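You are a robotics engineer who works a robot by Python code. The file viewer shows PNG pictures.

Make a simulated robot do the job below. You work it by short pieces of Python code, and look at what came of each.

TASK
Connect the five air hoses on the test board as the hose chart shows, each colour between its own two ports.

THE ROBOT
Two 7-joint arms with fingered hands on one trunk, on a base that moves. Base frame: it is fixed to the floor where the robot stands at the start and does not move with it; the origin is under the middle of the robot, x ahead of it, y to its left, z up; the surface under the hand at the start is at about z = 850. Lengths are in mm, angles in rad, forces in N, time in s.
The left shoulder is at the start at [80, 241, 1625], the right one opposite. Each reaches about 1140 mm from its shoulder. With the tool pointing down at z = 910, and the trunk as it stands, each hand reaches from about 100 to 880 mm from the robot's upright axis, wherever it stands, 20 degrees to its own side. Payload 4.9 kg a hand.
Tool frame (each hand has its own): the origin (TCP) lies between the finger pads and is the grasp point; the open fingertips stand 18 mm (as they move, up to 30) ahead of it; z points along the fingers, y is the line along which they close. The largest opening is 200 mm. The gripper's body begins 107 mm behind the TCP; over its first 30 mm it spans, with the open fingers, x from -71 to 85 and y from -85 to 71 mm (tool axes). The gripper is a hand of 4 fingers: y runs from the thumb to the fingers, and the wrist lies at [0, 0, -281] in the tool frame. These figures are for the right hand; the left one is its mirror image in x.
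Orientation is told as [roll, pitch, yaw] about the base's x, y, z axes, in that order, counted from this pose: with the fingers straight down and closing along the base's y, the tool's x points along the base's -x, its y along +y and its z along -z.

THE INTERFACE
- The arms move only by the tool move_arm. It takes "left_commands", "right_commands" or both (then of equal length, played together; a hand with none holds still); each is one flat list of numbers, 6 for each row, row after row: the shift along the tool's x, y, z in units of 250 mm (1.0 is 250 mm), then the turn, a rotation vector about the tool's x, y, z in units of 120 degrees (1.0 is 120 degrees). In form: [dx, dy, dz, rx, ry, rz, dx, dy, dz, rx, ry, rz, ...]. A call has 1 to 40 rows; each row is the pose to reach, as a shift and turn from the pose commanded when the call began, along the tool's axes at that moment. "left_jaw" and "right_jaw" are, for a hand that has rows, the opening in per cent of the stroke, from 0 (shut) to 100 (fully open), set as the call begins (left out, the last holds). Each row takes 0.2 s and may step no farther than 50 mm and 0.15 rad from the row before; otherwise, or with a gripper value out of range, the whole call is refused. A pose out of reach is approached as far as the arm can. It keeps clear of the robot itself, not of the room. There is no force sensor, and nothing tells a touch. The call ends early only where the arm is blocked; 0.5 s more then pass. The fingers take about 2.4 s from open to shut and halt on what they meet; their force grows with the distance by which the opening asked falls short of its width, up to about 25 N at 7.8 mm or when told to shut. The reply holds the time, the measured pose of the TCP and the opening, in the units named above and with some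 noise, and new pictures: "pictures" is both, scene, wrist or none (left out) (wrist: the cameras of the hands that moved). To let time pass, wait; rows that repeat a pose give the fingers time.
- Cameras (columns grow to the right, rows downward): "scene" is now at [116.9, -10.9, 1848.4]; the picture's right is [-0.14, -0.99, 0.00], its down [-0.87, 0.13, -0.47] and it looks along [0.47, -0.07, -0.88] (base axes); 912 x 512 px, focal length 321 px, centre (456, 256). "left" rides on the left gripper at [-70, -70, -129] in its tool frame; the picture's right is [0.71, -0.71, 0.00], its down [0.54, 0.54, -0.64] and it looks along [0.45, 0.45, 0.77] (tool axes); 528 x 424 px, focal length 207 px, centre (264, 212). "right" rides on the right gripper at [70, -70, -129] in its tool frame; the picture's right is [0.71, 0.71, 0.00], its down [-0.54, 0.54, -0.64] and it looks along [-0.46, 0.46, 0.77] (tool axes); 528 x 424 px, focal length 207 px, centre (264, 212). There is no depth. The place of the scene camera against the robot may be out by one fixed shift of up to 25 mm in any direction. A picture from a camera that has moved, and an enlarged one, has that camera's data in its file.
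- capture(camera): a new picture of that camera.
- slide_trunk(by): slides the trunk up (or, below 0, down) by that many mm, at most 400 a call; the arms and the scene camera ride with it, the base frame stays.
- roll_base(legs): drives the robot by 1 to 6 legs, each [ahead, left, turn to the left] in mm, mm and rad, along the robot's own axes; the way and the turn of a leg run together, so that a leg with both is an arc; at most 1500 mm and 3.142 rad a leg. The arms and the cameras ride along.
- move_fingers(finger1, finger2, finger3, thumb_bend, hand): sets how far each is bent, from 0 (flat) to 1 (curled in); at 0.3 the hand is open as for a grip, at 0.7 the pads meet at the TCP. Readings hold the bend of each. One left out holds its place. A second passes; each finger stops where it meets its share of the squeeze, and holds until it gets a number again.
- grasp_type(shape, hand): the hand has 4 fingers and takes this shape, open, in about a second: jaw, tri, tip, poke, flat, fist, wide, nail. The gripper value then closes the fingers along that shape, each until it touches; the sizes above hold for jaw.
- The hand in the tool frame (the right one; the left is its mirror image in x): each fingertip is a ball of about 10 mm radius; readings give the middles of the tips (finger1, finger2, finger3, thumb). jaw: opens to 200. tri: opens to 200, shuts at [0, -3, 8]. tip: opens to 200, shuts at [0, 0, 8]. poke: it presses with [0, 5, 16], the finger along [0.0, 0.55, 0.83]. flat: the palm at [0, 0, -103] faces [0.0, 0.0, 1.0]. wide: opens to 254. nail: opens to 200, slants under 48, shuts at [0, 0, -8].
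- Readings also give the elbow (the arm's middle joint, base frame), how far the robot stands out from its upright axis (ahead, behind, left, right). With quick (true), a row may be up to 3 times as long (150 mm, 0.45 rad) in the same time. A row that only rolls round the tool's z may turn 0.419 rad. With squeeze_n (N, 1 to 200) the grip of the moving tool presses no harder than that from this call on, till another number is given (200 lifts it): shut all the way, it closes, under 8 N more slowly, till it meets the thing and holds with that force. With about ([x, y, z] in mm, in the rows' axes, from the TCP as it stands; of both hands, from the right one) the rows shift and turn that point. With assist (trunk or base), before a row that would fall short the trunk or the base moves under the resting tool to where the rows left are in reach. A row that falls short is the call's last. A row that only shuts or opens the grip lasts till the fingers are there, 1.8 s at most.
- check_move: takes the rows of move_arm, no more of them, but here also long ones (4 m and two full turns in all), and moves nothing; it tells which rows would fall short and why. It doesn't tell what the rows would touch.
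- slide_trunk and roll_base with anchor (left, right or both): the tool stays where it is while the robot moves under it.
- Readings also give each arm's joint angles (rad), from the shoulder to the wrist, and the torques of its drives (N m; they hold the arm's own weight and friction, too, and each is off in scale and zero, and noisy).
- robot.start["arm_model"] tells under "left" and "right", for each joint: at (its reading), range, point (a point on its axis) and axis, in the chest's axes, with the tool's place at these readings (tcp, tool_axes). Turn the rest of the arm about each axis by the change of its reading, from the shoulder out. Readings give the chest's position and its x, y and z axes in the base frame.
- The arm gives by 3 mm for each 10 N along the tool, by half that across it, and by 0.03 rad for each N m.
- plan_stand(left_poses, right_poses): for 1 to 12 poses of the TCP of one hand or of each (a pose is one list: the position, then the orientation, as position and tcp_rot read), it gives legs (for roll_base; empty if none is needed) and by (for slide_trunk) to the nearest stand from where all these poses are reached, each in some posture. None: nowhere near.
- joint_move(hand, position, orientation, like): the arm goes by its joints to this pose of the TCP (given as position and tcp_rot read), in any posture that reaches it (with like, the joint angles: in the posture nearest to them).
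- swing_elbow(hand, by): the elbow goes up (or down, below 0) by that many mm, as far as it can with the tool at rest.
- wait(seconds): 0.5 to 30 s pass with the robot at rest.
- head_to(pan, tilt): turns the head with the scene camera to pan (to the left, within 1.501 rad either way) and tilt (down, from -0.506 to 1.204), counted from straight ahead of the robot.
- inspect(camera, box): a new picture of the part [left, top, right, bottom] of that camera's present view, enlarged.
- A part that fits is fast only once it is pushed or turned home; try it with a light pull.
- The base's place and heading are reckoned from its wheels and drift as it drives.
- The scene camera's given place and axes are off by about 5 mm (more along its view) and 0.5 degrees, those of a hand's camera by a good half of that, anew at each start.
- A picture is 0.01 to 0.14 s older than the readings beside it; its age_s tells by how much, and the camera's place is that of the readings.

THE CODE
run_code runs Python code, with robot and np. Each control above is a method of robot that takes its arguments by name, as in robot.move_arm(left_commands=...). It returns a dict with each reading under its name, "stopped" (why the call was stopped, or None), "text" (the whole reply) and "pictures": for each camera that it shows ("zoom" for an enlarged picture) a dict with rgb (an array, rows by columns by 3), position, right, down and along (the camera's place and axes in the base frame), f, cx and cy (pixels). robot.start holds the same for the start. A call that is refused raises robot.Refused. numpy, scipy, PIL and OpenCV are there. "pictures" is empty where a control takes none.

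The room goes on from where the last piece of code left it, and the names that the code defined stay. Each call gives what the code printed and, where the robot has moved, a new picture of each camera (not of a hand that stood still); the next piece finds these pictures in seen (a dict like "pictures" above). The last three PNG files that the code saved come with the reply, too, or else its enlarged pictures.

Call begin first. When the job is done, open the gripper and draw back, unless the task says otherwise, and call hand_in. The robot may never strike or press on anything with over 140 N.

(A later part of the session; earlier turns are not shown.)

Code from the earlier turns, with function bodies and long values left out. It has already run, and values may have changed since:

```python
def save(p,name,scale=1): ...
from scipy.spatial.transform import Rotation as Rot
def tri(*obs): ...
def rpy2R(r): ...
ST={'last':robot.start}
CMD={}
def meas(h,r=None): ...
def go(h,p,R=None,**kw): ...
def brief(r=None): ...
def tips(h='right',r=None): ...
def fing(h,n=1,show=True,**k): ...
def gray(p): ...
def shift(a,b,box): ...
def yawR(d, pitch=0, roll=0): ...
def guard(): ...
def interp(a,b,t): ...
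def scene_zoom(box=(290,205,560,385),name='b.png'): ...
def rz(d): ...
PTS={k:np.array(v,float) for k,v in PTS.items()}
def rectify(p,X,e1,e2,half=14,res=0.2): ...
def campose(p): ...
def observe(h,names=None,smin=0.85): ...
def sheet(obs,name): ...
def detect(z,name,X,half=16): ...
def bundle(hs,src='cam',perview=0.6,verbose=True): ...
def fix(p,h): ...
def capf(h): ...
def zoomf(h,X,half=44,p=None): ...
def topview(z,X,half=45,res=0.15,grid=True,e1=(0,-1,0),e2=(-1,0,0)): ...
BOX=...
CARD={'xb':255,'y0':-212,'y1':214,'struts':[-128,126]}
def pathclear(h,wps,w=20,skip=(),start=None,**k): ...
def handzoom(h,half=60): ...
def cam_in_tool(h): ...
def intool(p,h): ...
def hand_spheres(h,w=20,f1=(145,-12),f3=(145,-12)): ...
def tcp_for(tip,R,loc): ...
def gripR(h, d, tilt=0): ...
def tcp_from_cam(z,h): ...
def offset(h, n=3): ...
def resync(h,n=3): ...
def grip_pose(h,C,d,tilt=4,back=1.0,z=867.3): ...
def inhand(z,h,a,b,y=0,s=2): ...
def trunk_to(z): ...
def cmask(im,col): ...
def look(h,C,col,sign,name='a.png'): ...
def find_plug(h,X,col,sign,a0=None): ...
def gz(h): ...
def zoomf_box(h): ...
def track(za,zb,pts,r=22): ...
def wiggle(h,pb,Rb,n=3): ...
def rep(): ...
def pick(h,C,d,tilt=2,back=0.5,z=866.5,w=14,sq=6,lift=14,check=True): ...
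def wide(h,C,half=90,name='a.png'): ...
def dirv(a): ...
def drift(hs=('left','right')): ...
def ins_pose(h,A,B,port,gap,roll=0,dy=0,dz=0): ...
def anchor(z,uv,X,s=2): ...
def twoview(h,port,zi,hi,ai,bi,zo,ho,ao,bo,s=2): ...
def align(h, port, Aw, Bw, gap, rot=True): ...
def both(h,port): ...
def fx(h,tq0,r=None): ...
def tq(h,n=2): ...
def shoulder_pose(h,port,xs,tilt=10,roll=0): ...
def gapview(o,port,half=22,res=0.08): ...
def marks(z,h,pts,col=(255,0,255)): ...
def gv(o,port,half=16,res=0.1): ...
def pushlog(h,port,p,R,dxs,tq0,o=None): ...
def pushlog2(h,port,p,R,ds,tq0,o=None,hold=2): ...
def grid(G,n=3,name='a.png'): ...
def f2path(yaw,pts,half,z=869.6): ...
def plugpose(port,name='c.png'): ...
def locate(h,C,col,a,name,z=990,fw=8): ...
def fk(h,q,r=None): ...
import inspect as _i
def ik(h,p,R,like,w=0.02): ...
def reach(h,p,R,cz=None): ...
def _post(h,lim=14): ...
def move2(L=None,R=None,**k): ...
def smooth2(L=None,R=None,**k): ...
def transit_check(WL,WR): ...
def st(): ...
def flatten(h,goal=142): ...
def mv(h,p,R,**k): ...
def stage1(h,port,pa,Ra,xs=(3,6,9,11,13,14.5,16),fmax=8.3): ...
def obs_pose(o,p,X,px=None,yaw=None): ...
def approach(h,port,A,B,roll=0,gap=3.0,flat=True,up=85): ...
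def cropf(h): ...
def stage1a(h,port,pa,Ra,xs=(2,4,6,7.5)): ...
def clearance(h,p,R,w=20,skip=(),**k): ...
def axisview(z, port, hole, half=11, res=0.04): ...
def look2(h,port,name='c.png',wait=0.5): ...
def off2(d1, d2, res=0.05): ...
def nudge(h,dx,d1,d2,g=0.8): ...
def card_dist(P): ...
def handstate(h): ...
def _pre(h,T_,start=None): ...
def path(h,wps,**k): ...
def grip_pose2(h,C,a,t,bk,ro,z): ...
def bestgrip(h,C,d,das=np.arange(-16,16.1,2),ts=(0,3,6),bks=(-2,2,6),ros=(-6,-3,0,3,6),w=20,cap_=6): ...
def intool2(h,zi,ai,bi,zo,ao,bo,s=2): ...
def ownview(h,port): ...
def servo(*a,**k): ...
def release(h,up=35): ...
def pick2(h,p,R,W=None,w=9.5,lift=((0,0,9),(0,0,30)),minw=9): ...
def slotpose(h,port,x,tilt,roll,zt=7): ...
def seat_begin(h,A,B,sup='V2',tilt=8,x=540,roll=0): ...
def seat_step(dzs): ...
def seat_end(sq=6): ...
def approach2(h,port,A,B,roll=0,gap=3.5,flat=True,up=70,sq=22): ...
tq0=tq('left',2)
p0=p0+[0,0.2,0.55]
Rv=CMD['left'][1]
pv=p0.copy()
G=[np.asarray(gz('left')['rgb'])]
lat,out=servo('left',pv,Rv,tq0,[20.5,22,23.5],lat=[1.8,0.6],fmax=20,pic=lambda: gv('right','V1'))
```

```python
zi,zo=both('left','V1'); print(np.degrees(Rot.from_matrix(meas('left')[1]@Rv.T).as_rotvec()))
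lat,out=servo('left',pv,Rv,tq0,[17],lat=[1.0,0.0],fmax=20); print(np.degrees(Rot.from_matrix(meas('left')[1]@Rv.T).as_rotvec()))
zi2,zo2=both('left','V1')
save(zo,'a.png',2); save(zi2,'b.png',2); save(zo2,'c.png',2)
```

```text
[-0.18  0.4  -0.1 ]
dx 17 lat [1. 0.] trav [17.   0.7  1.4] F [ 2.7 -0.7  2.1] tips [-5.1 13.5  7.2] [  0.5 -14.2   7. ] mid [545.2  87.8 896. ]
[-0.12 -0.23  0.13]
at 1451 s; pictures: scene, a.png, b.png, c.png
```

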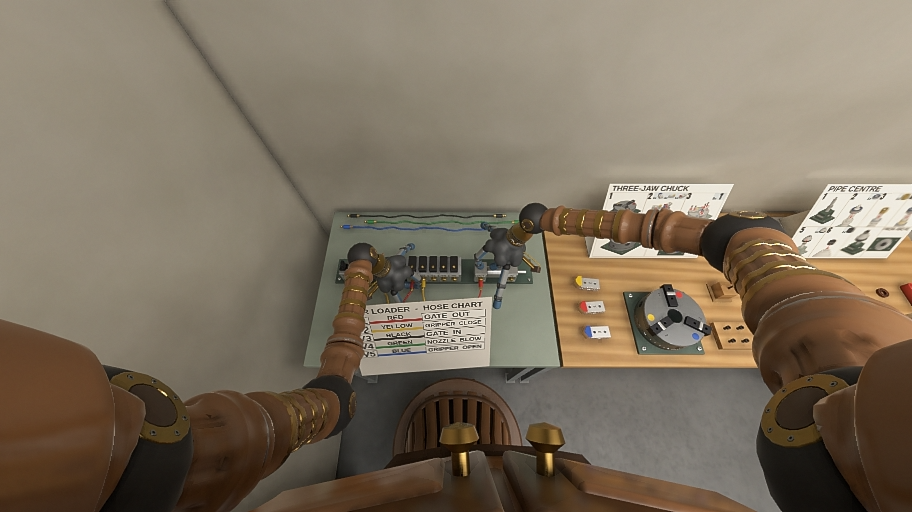

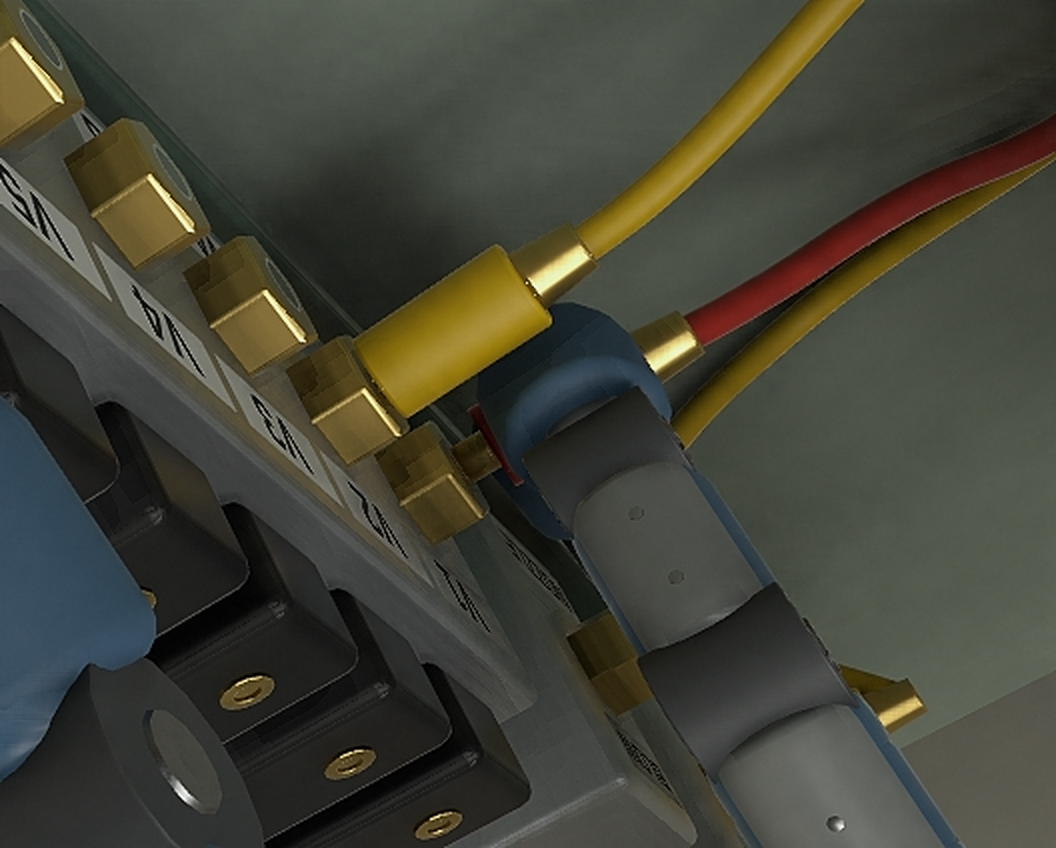

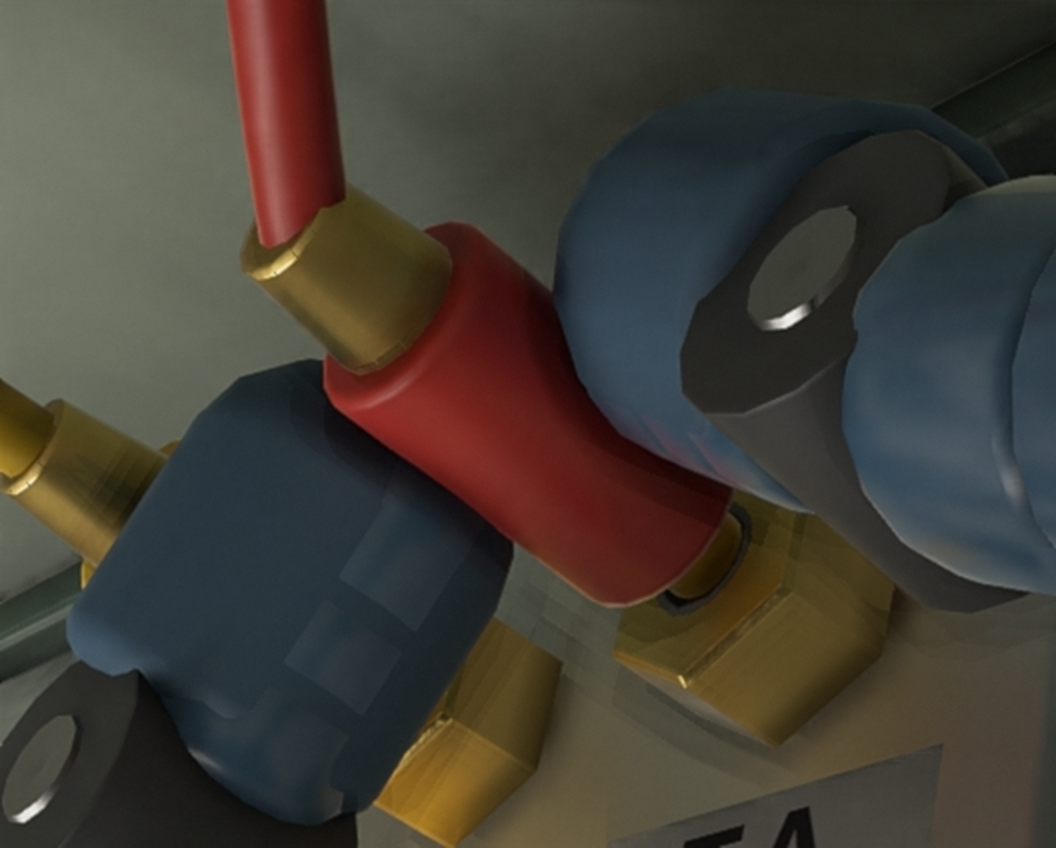

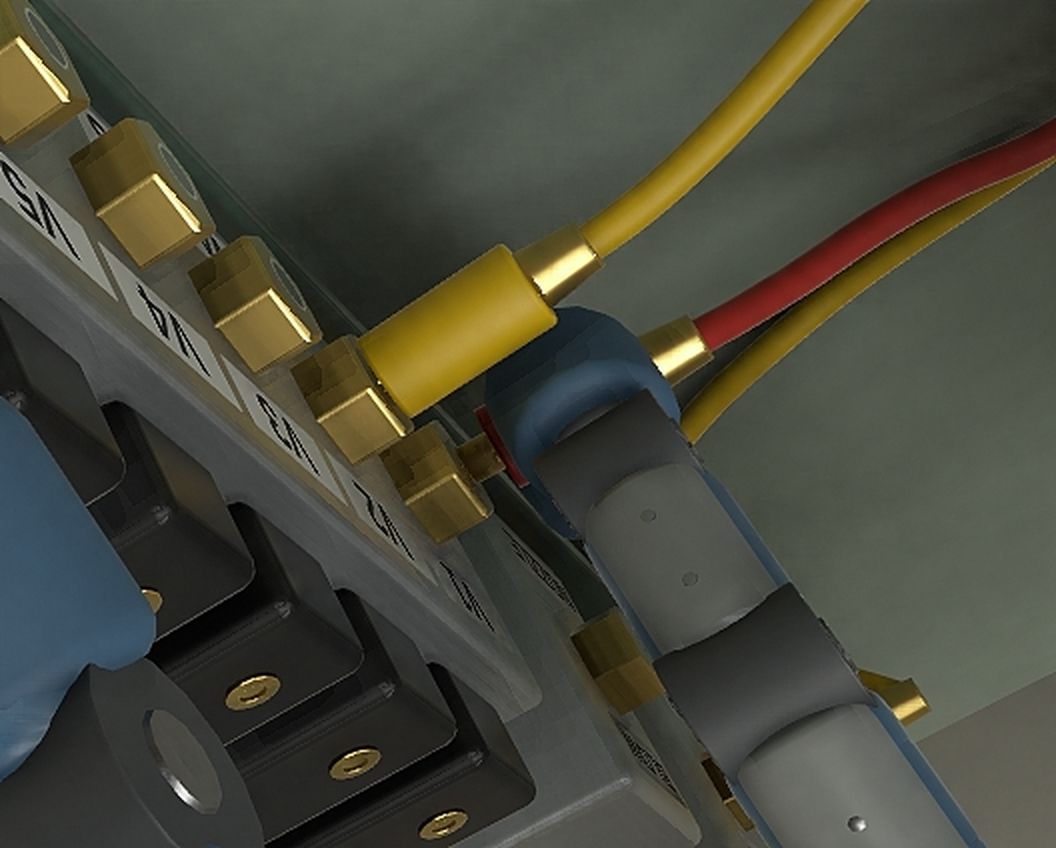

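```python
X=PTS['V1']
q1=anchor(zi2,(705,558),X); q2=anchor(zo2,(464,467),X)
Bw,e=tri((q1,292/2,230/2),(q2,702/2,331/2)); print(Bw-X,e)
Bw,e=tri((q1,292/2,230/2),(anchor(zo,(460,467),X),695/2,327/2)); print(Bw-X,e)
```

```text
[-41.66   2.58  -0.13] [1.0, 1.0]
[-41.52   1.98  -0.67] [1.2, 1.2]
at 1451 s; pictures: none, as the robot has not moved
```

```python
lat,out=servo('left',pv,Rv,tq0,[16],lat=[-0.3,-0.3],fmax=20)
release('left',up=30); tips('left'); plugpose('V1')
for t in (5,8,12,15):
  for ro in (-10,-16,-22):
    p,R=slotpose('left','V1',521,t,ro,zt=8.5); print(t,ro,pathclear('left',[(p,R),(p+[12,0,0],R)],12,w=10,f1=(115,6),f3=(115,6),start=(p+[0,0,30],R)))
```

```text
dx 16 lat [-0.3 -0.3] trav [16.8  0.3  1.3] F [ 1.9 -1.8  2.1] tips [-5.1 13.5  7.2] [  0.5 -14.2   7. ] mid [545.   87.4 895.9]
tip 18.7 [0.0, 0.66, 0.0, 0.66] [[-145.8, 0.0, -12.6], [0.3, 19.4, 8.1], [145.6, 0.3, -14.1], [0.3, -19.6, 7.9]]
[-81.5  115.56 130.83] [ -30.94 -380.07  207.06]
Traceback (most recent call last):
  File "code199", line 5, in <module>
    p,R=slotpose('left','V1',521,t,ro,zt=8.5); print(t,ro,pathclear('left',[(p,R),(p+[12,0,0],R)],12,w=10,f1=(115,6),f3=(115,6),start=(p+[0,0,30],R)))
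                                                          ~~~~~~~~~^^^^^^^^^^^^^^^^^^^^^^^^^^^^^^^^^^^^^^^^^^^^^^^^^^^^^^^^^^^^^^^^^^^^^^^^^^^^^^^^^^
TypeError: pathclear() got multiple values for argument 'w'
at 1454 s; pictures: scene, left, c.png
```

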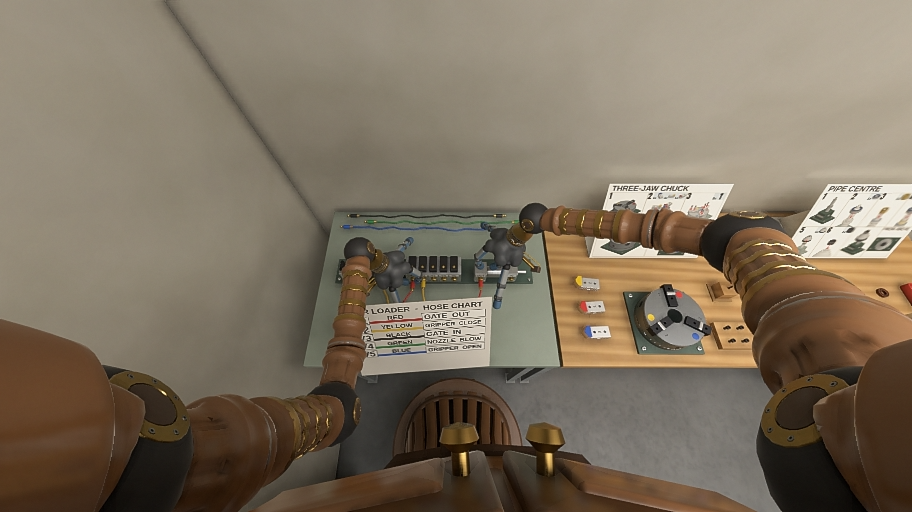

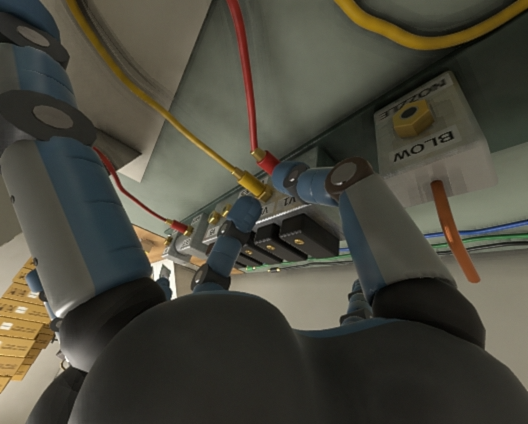

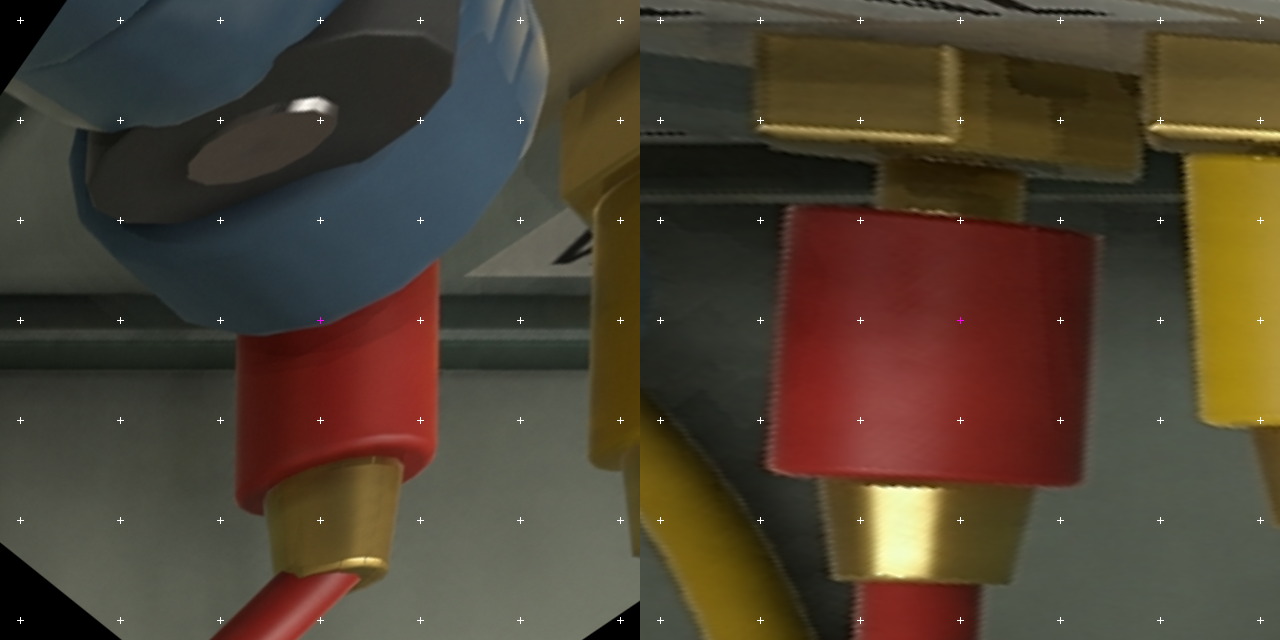

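```python
for t in (5,8,12,15):
  for ro in (-10,-16,-22):
    p,R=slotpose('left','V1',521,t,ro,zt=8.5); print(t,ro,pathclear('left',[(p,R),(p+[10,0,0],R)],10,f1=(115,6),f3=(115,6),start=(p+[0,0,30],R)),pathclear('left',[(p,R)],20,start=(p+[0,0,30],R))[:2])
```

```text
5 -10 [(-11.4, 'coil', 'f3'), (-10.9, 'man', 'f3'), (-0.8, 'plugV2', 'f2'), (20.9, 'hexV1', 'f2')] [(-3.0, 'plugV2', 'f2'), (-2.8, 'coil', 'f3')]
5 -16 [(-11.4, 'coil', 'f3'), (-10.9, 'man', 'f3'), (1.1, 'plugV2', 'f2'), (20.8, 'hexV1', 'f2')] [(-3.5, 'coil', 'f3'), (-0.7, 'plugV2', 'f2')]
5 -22 [(-11.1, 'coil', 'f3'), (-10.9, 'man', 'f3'), (3.3, 'plugV2', 'f2'), (20.8, 'hexV1', 'f2')] [(-2.4, 'coil', 'f3'), (0.8, 'plugV2', 'f2')]
8 -10 [(-11.1, 'coil', 'f3'), (-10.7, 'man', 'f3'), (-0.8, 'plugV2', 'f2'), (20.9, 'hexV1', 'f2')] [(-2.8, 'plugV2', 'f2'), (-0.7, 'coil', 'f3')]
8 -16 [(-11.4, 'coil', 'f3'), (-10.7, 'man', 'f3'), (1.1, 'plugV2', 'f2'), (20.9, 'hexV1', 'f2')] [(-1.6, 'coil', 'f3'), (-0.5, 'plugV2', 'f2')]
8 -22 [(-10.9, 'coil', 'f3'), (-10.7, 'man', 'f3'), (3.3, 'plugV2', 'f2'), (20.8, 'hexV1', 'f2')] [(-0.6, 'coil', 'f3'), (0.8, 'plugV2', 'f2')]
12 -10 [(-11.1, 'coil', 'f3'), (-10.5, 'man', 'f3'), (-0.9, 'plugV2', 'f2'), (14.0, 'card', 'cam')] [(-2.5, 'plugV2', 'f2'), (2.5, 'coil', 'f3')]
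12 -16 [(-11.1, 'coil', 'f3'), (-10.5, 'man', 'f3'), (1.1, 'plugV2', 'f2'), (14.9, 'table', 'f1')] [(-0.3, 'plugV2', 'f2'), (1.4, 'coil', 'f3')]
12 -22 [(-10.8, 'coil', 'f3'), (-10.5, 'man', 'f3'), (3.2, 'plugV2', 'f2'), (15.6, 'table', 'f1')] [(0.8, 'plugV2', 'f2'), (2.3, 'coil', 'f3')]
15 -10 [(-10.9, 'coil', 'f3'), (-9.8, 'man', 'f3'), (-0.9, 'plugV2', 'f2'), (6.3, 'card', 'cam')] [(-2.3, 'plugV2', 'f2'), (5.2, 'coil', 'f3')]
15 -16 [(-10.9, 'coil', 'f3'), (-10.5, 'man', 'f3'), (1.0, 'plugV2', 'f2'), (8.3, 'card', 'cam')] [(-0.2, 'plugV2', 'f2'), (4.2, 'coil', 'f3')]
15 -22 [(-10.7, 'coil', 'f3'), (-10.5, 'man', 'f3'), (3.1, 'plugV2', 'f2'), (10.1, 'table', 'f1')] [(0.8, 'plugV2', 'f2'), (4.9, 'coil', 'f3')]
at 1454 s; pictures: none, as the robot has not moved
```

```python
pv,Rv=slotpose('left','V1',520,14,-18,zt=8); pv=pv+[0,0.3,-0.5]
smooth2(L=(pv+[0,0,30],Rv),vmax=12,wmax=0.06); resync('left',2)
mv('left',pv,Rv,step=5,hold=2); zi,zo=both('left','V1'); save(zi,'a.png',2); save(zo,'b.png',2)
```

```text
left at [517.9  89.1 902.5] err [-0.16 -0.5  -0.38] rerr [-1.  5.  5.] elbow [65.7, 104.0, 1312.0] q [ 0.89 -0.19 -0.67  1.45  0.26 -1.14 -1.86]
at 1459 s; pictures: scene, left, a.png, b.png
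```

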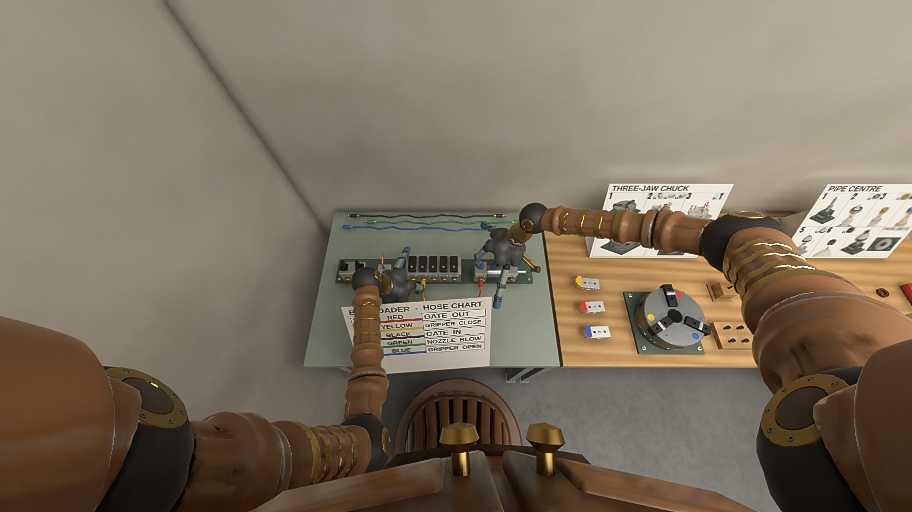

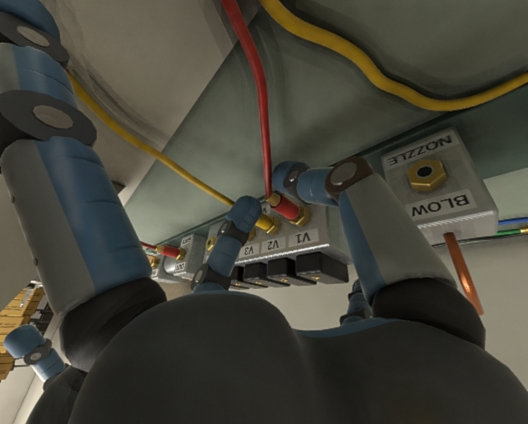

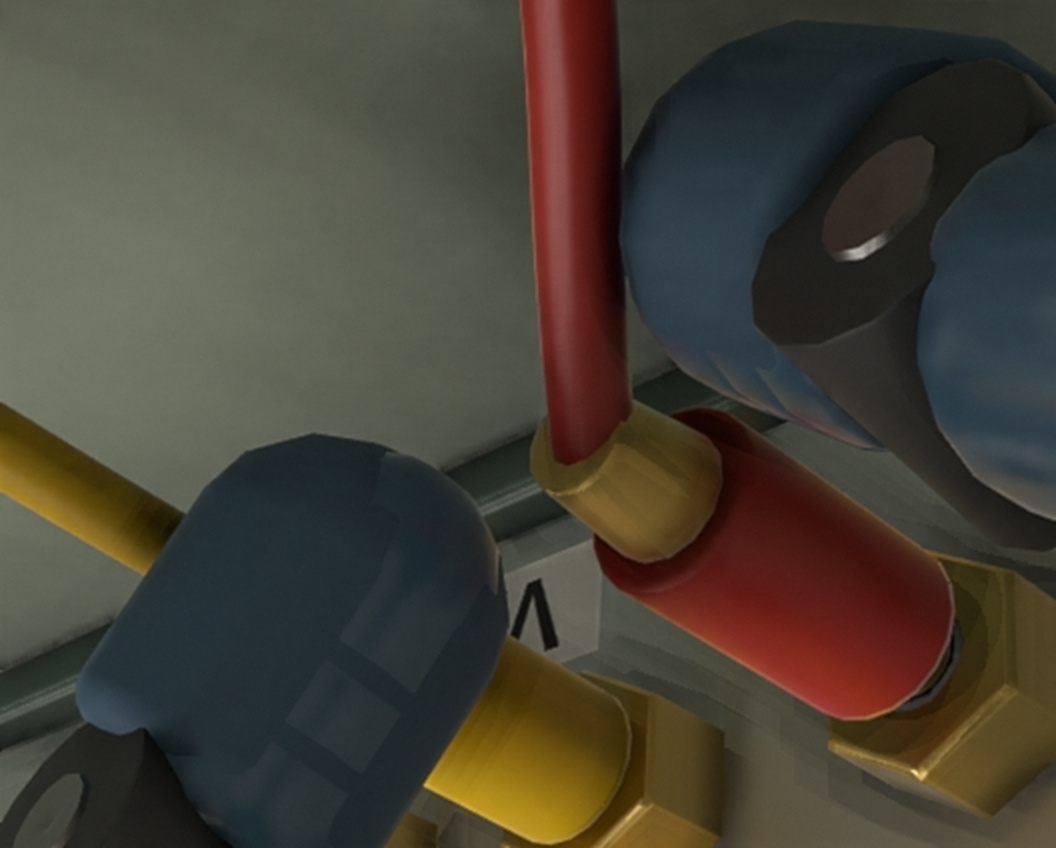

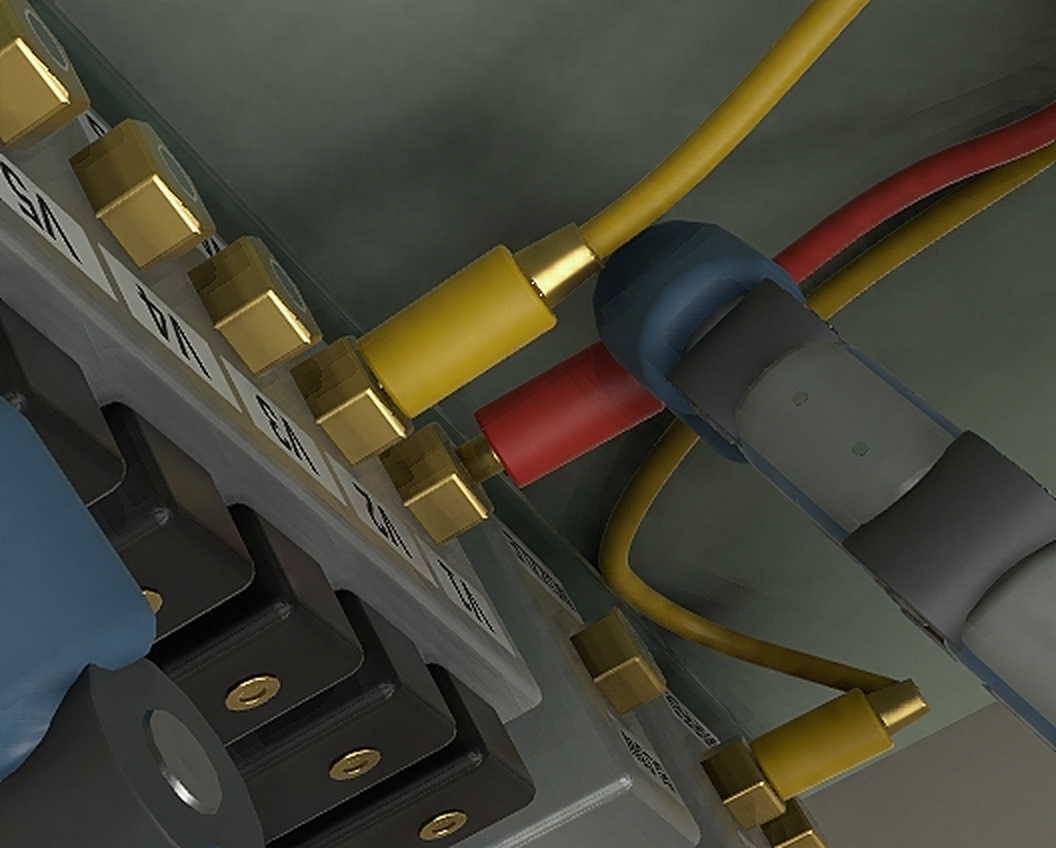

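```python
pv=pv+[2,0,0]; go('left',pv,Rv,step=2,hold=1,verbose=False); tq0=tq('left',2)
go('left',pv,Rv,jaw=0,squeeze_n=20,hold=3,verbose=False); tips('left'); flatten('left'); print(fx('left',tq0))
G=[np.asarray(gz('left')['rgb'])]
lat,out=servo('left',pv,Rv,tq0,[3,6,8.5,11],fmax=20,ky=0.25,kz=0.3,pic=lambda: gv('right','V1'))
grid(out,4,'a.png'); G.append(np.asarray(gz('left')['rgb'])); grid(G,2,'b.png')
```

```text
tip 0.3 [0.18, 0.69, 0.14, 0.7] [[-127.2, 0.0, 0.3], [-0.3, 11.2, 9.2], [133.2, -2.2, -3.8], [0.3, -9.3, 10.0]]
fingers 105.5 [0.23, 0.69, 0.0, 0.7] [[-119.5, 0.2, 4.0], [-0.3, 11.2, 9.2], [141.3, -1.5, -9.1], [0.3, -9.3, 10.0]]
[2.69 0.33 0.91]
dx 3 lat [0. 0.] trav [-0.2  1.8 -0.7] F [ 7.3 -0.2  0.5] tips [-0.3 11.2  9.2] [ 0.3 -9.3 10. ] mid [522.2  87.7 893.6]
dx 6 lat [0. 0.] trav [ 2.  -0.8 -2.2] F [11.2 -0.3  0.6] tips [-0.3 11.2  9.2] [ 0.3 -9.3 10. ] mid [524.4  85.  892.1]
dx 8.5 lat [0. 0.] trav [ 1.8 -0.1 -1.3] F [14.3 -0.4  1.4] tips [-0.3 11.2  9.2] [ 0.3 -9.3 10. ] mid [524.1  85.7 893. ]
dx 11 lat [ 0.  -0.4] trav [ 6.6 -1.  -0.5] F [10.7  0.3  0.8] tips [-0.3 11.2  9.2] [  0.6 -10.2   7.9] mid [528.8  85.6 894.7]
at 1470 s; pictures: scene, left, a.png, b.png
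```

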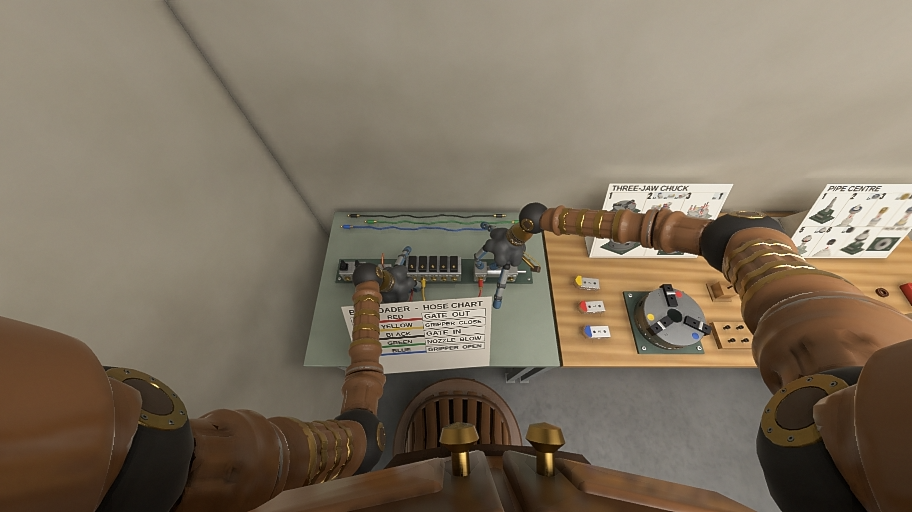

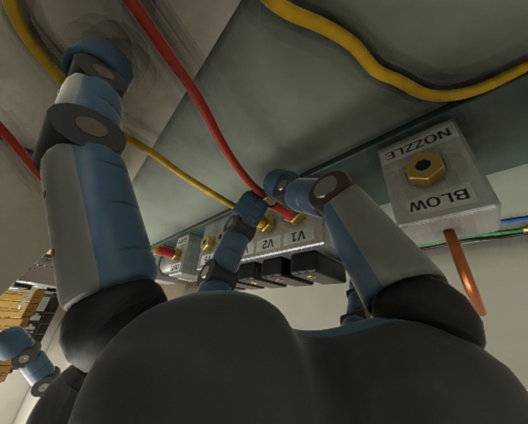

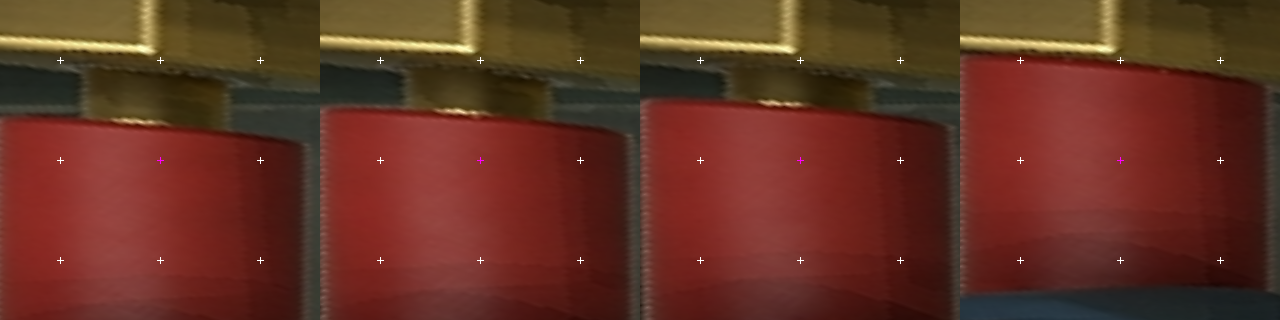

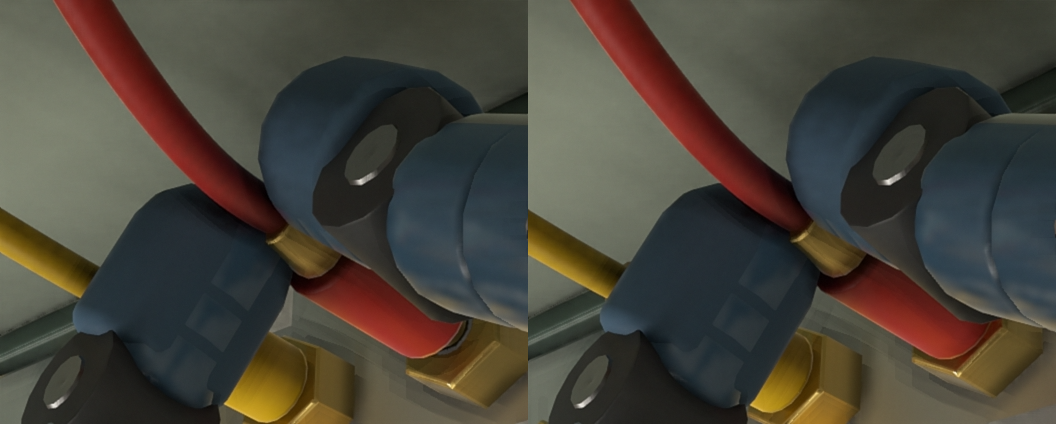

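```python
lat,out=servo('left',pv,Rv,tq0,[13,7,3,1,6.5],lat=lat,fmax=22,ky=0.25,kz=0.3,pic=lambda: gv('right','V1'))
grid(out,5,'a.png')
```

```text
dx 13 lat [ 0.  -0.4] trav [ 7.1 -1.1 -0.5] F [15.  -0.3  1.3] tips [-0.3 11.2  9.2] [  0.6 -10.2   7.9] mid [529.3  85.5 894.7]
dx 7 lat [ 0.  -0.8] trav [ 6.2 -1.1 -0.3] F [ 5.7 -0.2  1.3] tips [-0.3 11.2  9.2] [  0.6 -10.2   7.9] mid [528.5  85.5 894.9]
dx 3 lat [ 0.  -1.2] trav [ 4.2  0.7 -0.2] F [-3.8  2.2  0.8] tips [-0.3 11.2  9.2] [  0.6 -10.2   7.9] mid [526.5  87.3 895. ]
dx 1 lat [-0.5 -1.2] trav [ 3.8  1.1 -0.2] F [-8.3  2.2  0.5] tips [-0.3 11.2  9.2] [  0.6 -10.2   7.9] mid [526.2  87.7 895. ]
dx 6.5 lat [-1.1 -1.2] trav [ 5.8  0.5 -0.3] F [2.  0.1 1.4] tips [-0.3 11.2  9.2] [  0.6 -10.2   7.9] mid [528.1  87.1 894.9]
at 1476 s; pictures: scene, a.png
```

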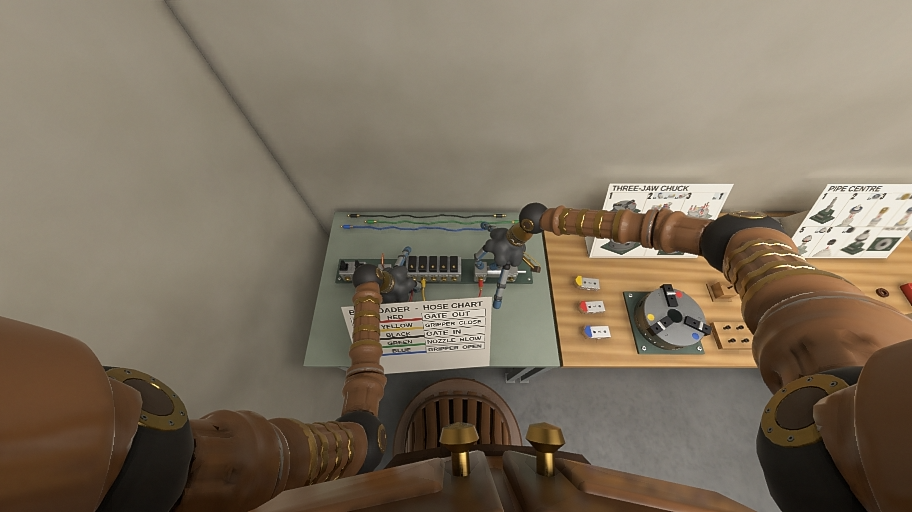

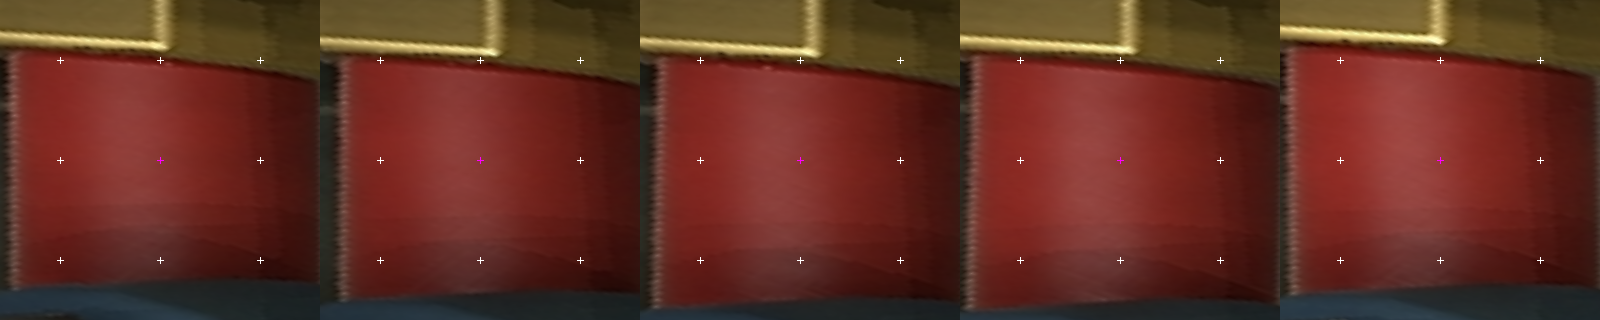

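```python
release('left',up=40); BOX['plugV1']=(525,562,79,95,888,904)
smooth2(L=([545,130,1010],yawR(-180))); plugpose('V1'); brief()
```

```text
[-74.03 110.6  249.87] [ -30.44 -380.17  206.66]
left_elbow [126.9, 164.6, 1310.4]; right_elbow [374.5, -543.1, 1505.6]; stands out [734.0, 300.0, 350.0, 549.0]; robot x, y, heading [1.8, -81.2, 0.001]; chest position [5.2, -79.9, 1758.3]; 
at 1481 s; pictures: scene, left, c.png
```

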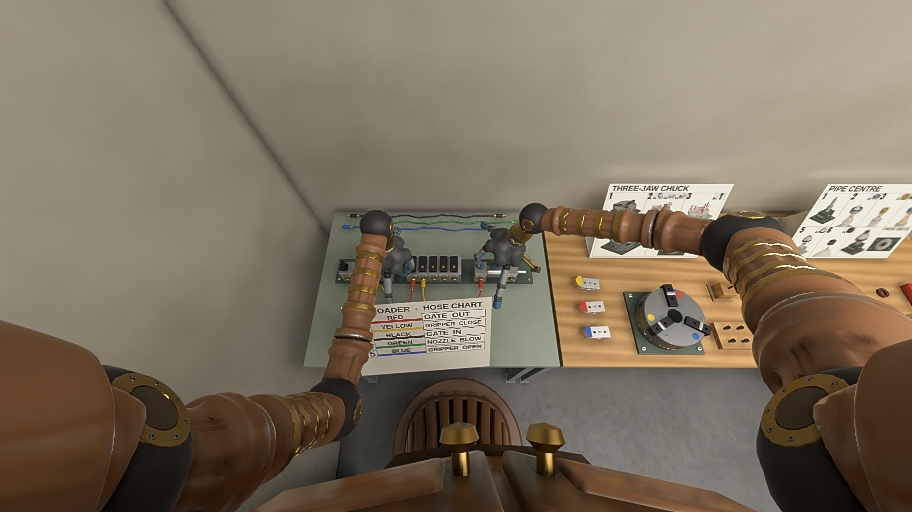

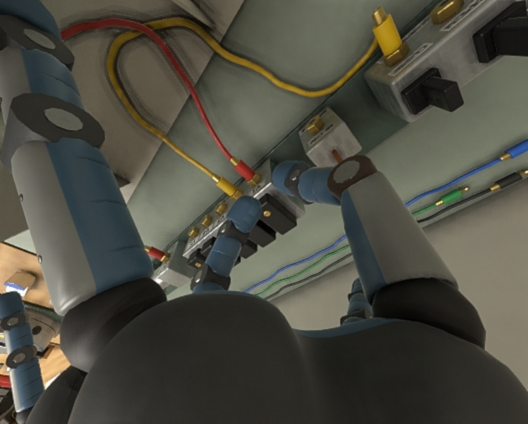

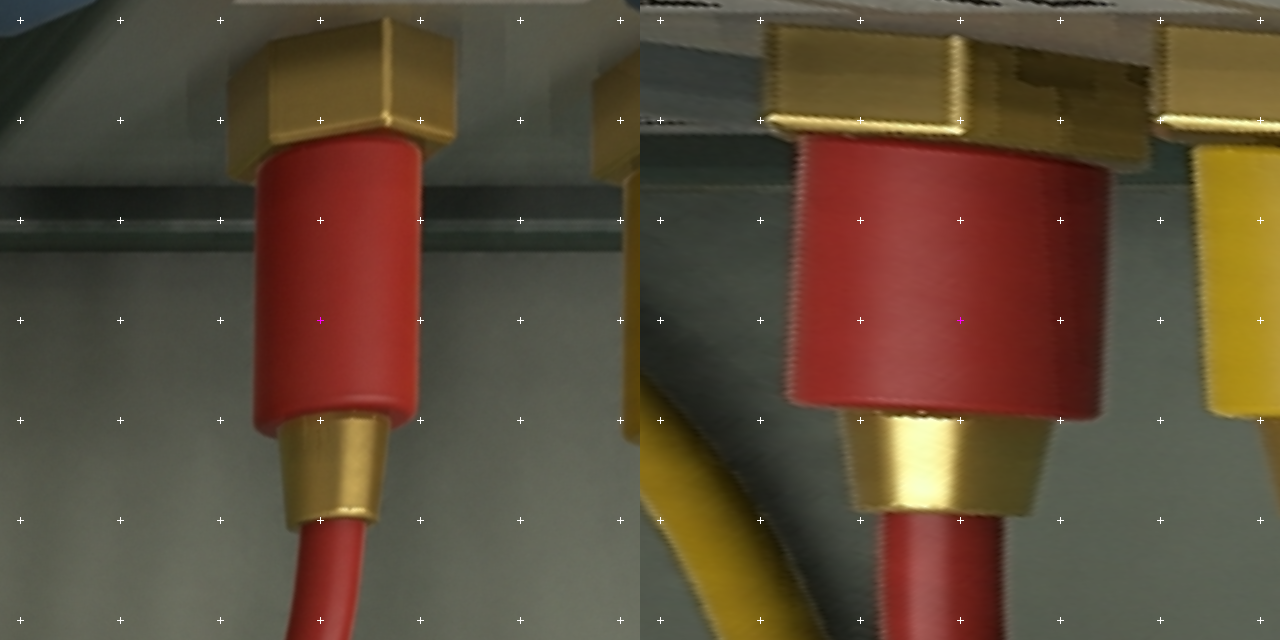

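```python
WL=[([560,160,1060],yawR(-160)),([590,240,1095],yawR(-130)),([660,300,1100],yawR(-90))]
WR=[([575,-190,1060],yawR(-20)),([600,-215,1095],yawR(-55)),([660,-240,1100],yawR(-90))]
print(pathclear('left',WL),pathclear('right',WR))
for l,r_ in zip(WL,WR): move2(L=l,R=r_)
brief()
```

```text
[(26.3, 'card', 'f1'), (51.7, 'tube', 'th'), (53.2, 'coil', 'f2'), (69.9, 'man', 'f2')] [(23.9, 'card', 'f1'), (53.7, 'cylO', 'th'), (65.7, 'barrel', 'th'), (70.3, 'cylI', 'th')]
left at [ 560.5  160.  1062.2] err [0.5 0.  2.2] rerr [4. 3. 4.] elbow [145.2, 177.5, 1313.4] q [ 0.73  0.06 -0.77  1.7   0.04 -1.74 -1.17]
right at [ 573.9 -190.2 1061. ] err [-1.1 -0.2  1. ] rerr [-2.  3. -4.] elbow [414.7, -516.8, 1541.6] q [ 0.63  1.11 -2.1   1.61  1.03 -1.13  0.02]
left at [ 588.7  240.4 1095.4] err [-1.3  0.4  0.4] rerr [7. 1. 7.] elbow [176.1, 218.9, 1324.8] q [ 0.79  0.17 -0.72  1.68  0.11 -1.8  -0.74]
right at [ 599.9 -214.9 1094. ] err [-0.1  0.1 -1. ] rerr [-1.  5. -0.] elbow [392.8, -543.7, 1528.8] q [ 0.72  1.07 -1.97  1.63  1.02 -1.25  0.5 ]
left at [ 659.   302.6 1099.7] err [-1.   2.6 -0.3] rerr [6. 1. 4.] elbow [239.5, 257.5, 1349.8] q [ 0.66  0.35 -0.57  1.45  0.18 -1.75 -0.08]
right at [ 661.8 -240.  1100.1] err [1.8 0.  0.1] rerr [-1.  8. -2.] elbow [390.8, -531.0, 1508.9] q [ 0.7   1.01 -1.82  1.48  1.02 -1.31  0.92]
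left_elbow [239.5, 257.5, 1349.8]; right_elbow [390.8, -531.0, 1508.9]; stands out [735.0, 300.0, 541.0, 536.0]; robot x, y, heading [1.8, -81.2, 0.001]; chest position [6.6, -78.3, 1758.7];
at 1489 s; pictures: scene, right, left
```

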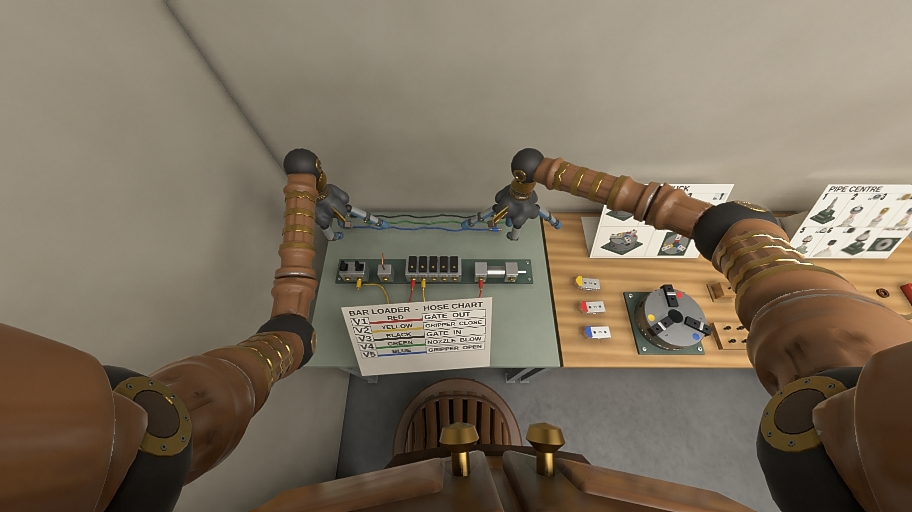

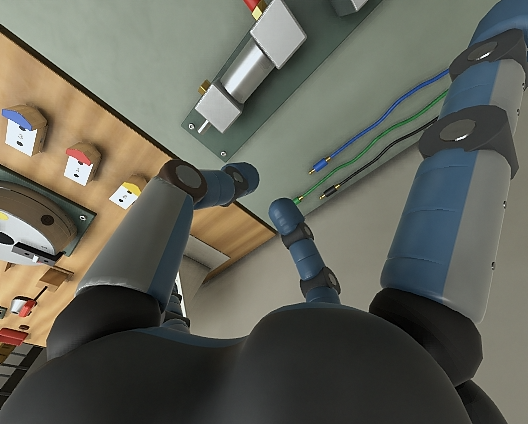

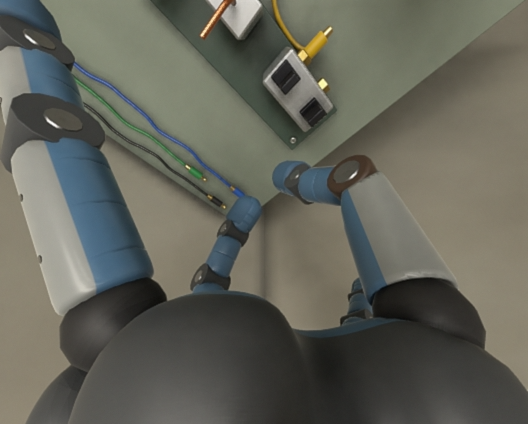

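```python
for cz in (1758,1650,1550,1500,1450):
    print(cz,[round(reach('left',p,yawR(-90),cz)) for p in ([720,320,1030],[813,377,866],[835,284,866],[835,356,866])],[round(reach('right',p,yawR(-90),cz)) for p in ([720,-240,1030],[801,-227,866],[840,-335,866])])
move2(L=([720,320,1030],yawR(-90)),R=([720,-240,1030],yawR(-90)))
trunk_to(1600)
```

```text
1758 [797, 979, 980, 991] [786, 951, 976]
1650 [742, 916, 916, 929] [730, 885, 913]
1550 [702, 865, 865, 878] [689, 832, 862]
1500 [687, 842, 843, 857] [673, 809, 839]
1450 [675, 823, 824, 837] [661, 789, 820]
left at [ 718.2  321.  1030.8] err [-1.8  1.   0.8] rerr [4. 1. 4.] elbow [303.8, 280.9, 1389.7] q [ 0.56  0.52 -0.58  1.03  0.27 -1.48 -0.07]
right at [ 719.8 -238.1 1027.8] err [-0.2  1.9 -2.2] rerr [-1.  8. -2.] elbow [413.6, -463.5, 1494.2] q [ 0.5   0.96 -1.74  1.07  1.07 -1.16  0.73]
left_elbow [307.4, 294.6, 1234.9]; right_elbow [429.7, -520.5, 1403.4]; stands out [796.0, 300.0, 561.0, 528.0]; robot x, y, heading [1.8, -81.2, 0.001]; chest position [8.0, -78.0, 1599.5];
at 1497 s; pictures: scene, right, left
```

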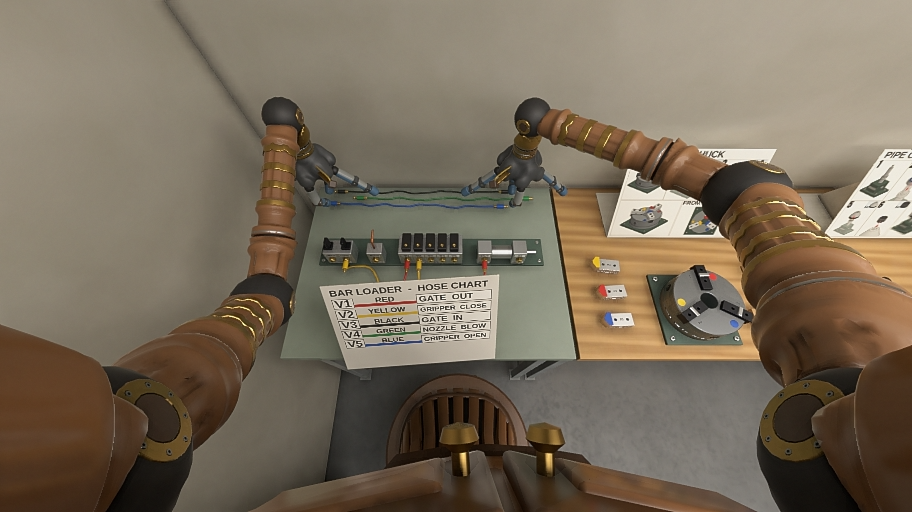

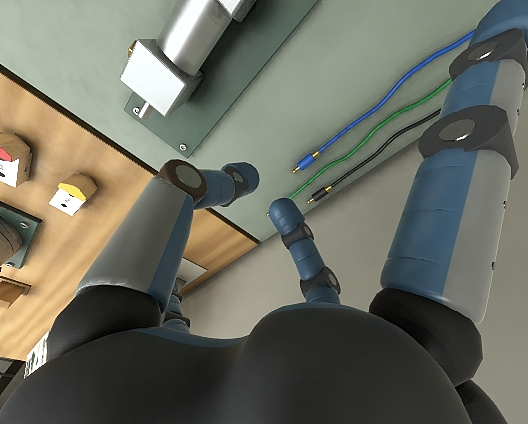

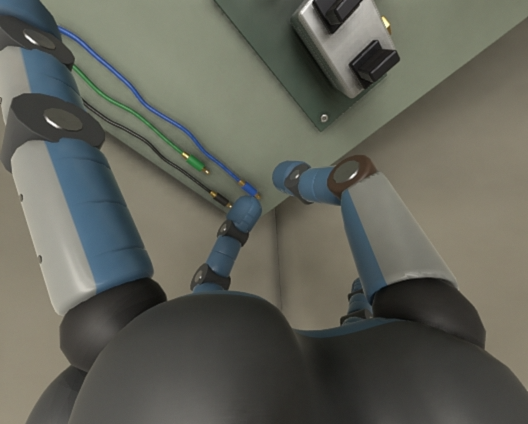

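```python
print(CARD)
def armcard(h):
    r=ST['last']; sh=fk(h,r[h+'_joint angles'])[2][1]; e=np.array(r[h+'_elbow']); p,R=meas(h); w=p+R@[0,0,-281]
    t=np.linspace(0,1,30)[:,None]; P=np.vstack([sh+(e-sh)*t,e+(w-e)*t]); rad=np.r_[np.full(30,65.),np.linspace(60,42,30)]
    return round(float((card_dist(P)-rad).min()),1)
print(armcard('left'),armcard('right'),fk('left',ST['last']['left_joint angles'])[2][1])
zl=zoomf('left',np.array([880,380,850.]),120); zr=zoomf('right',np.array([880,-300,850.]),120)
save(dict(rgb=np.hstack([topview(zl,np.array([840,330,853.]),120,0.4),topview(zr,np.array([840,-280,853.]),120,0.4)])),'a.png')
save(capf('left'),'b.png',2)
```

```text
{'xb': 255, 'y0': -212, 'y1': 214, 'struts': [-121, 131], 'o': array([ 464., -165.]), 'yaw': 4.3}
78.4 291.5 [  80.41  162.42 1599.66]
at 1497 s; pictures: a.png, b.png
```

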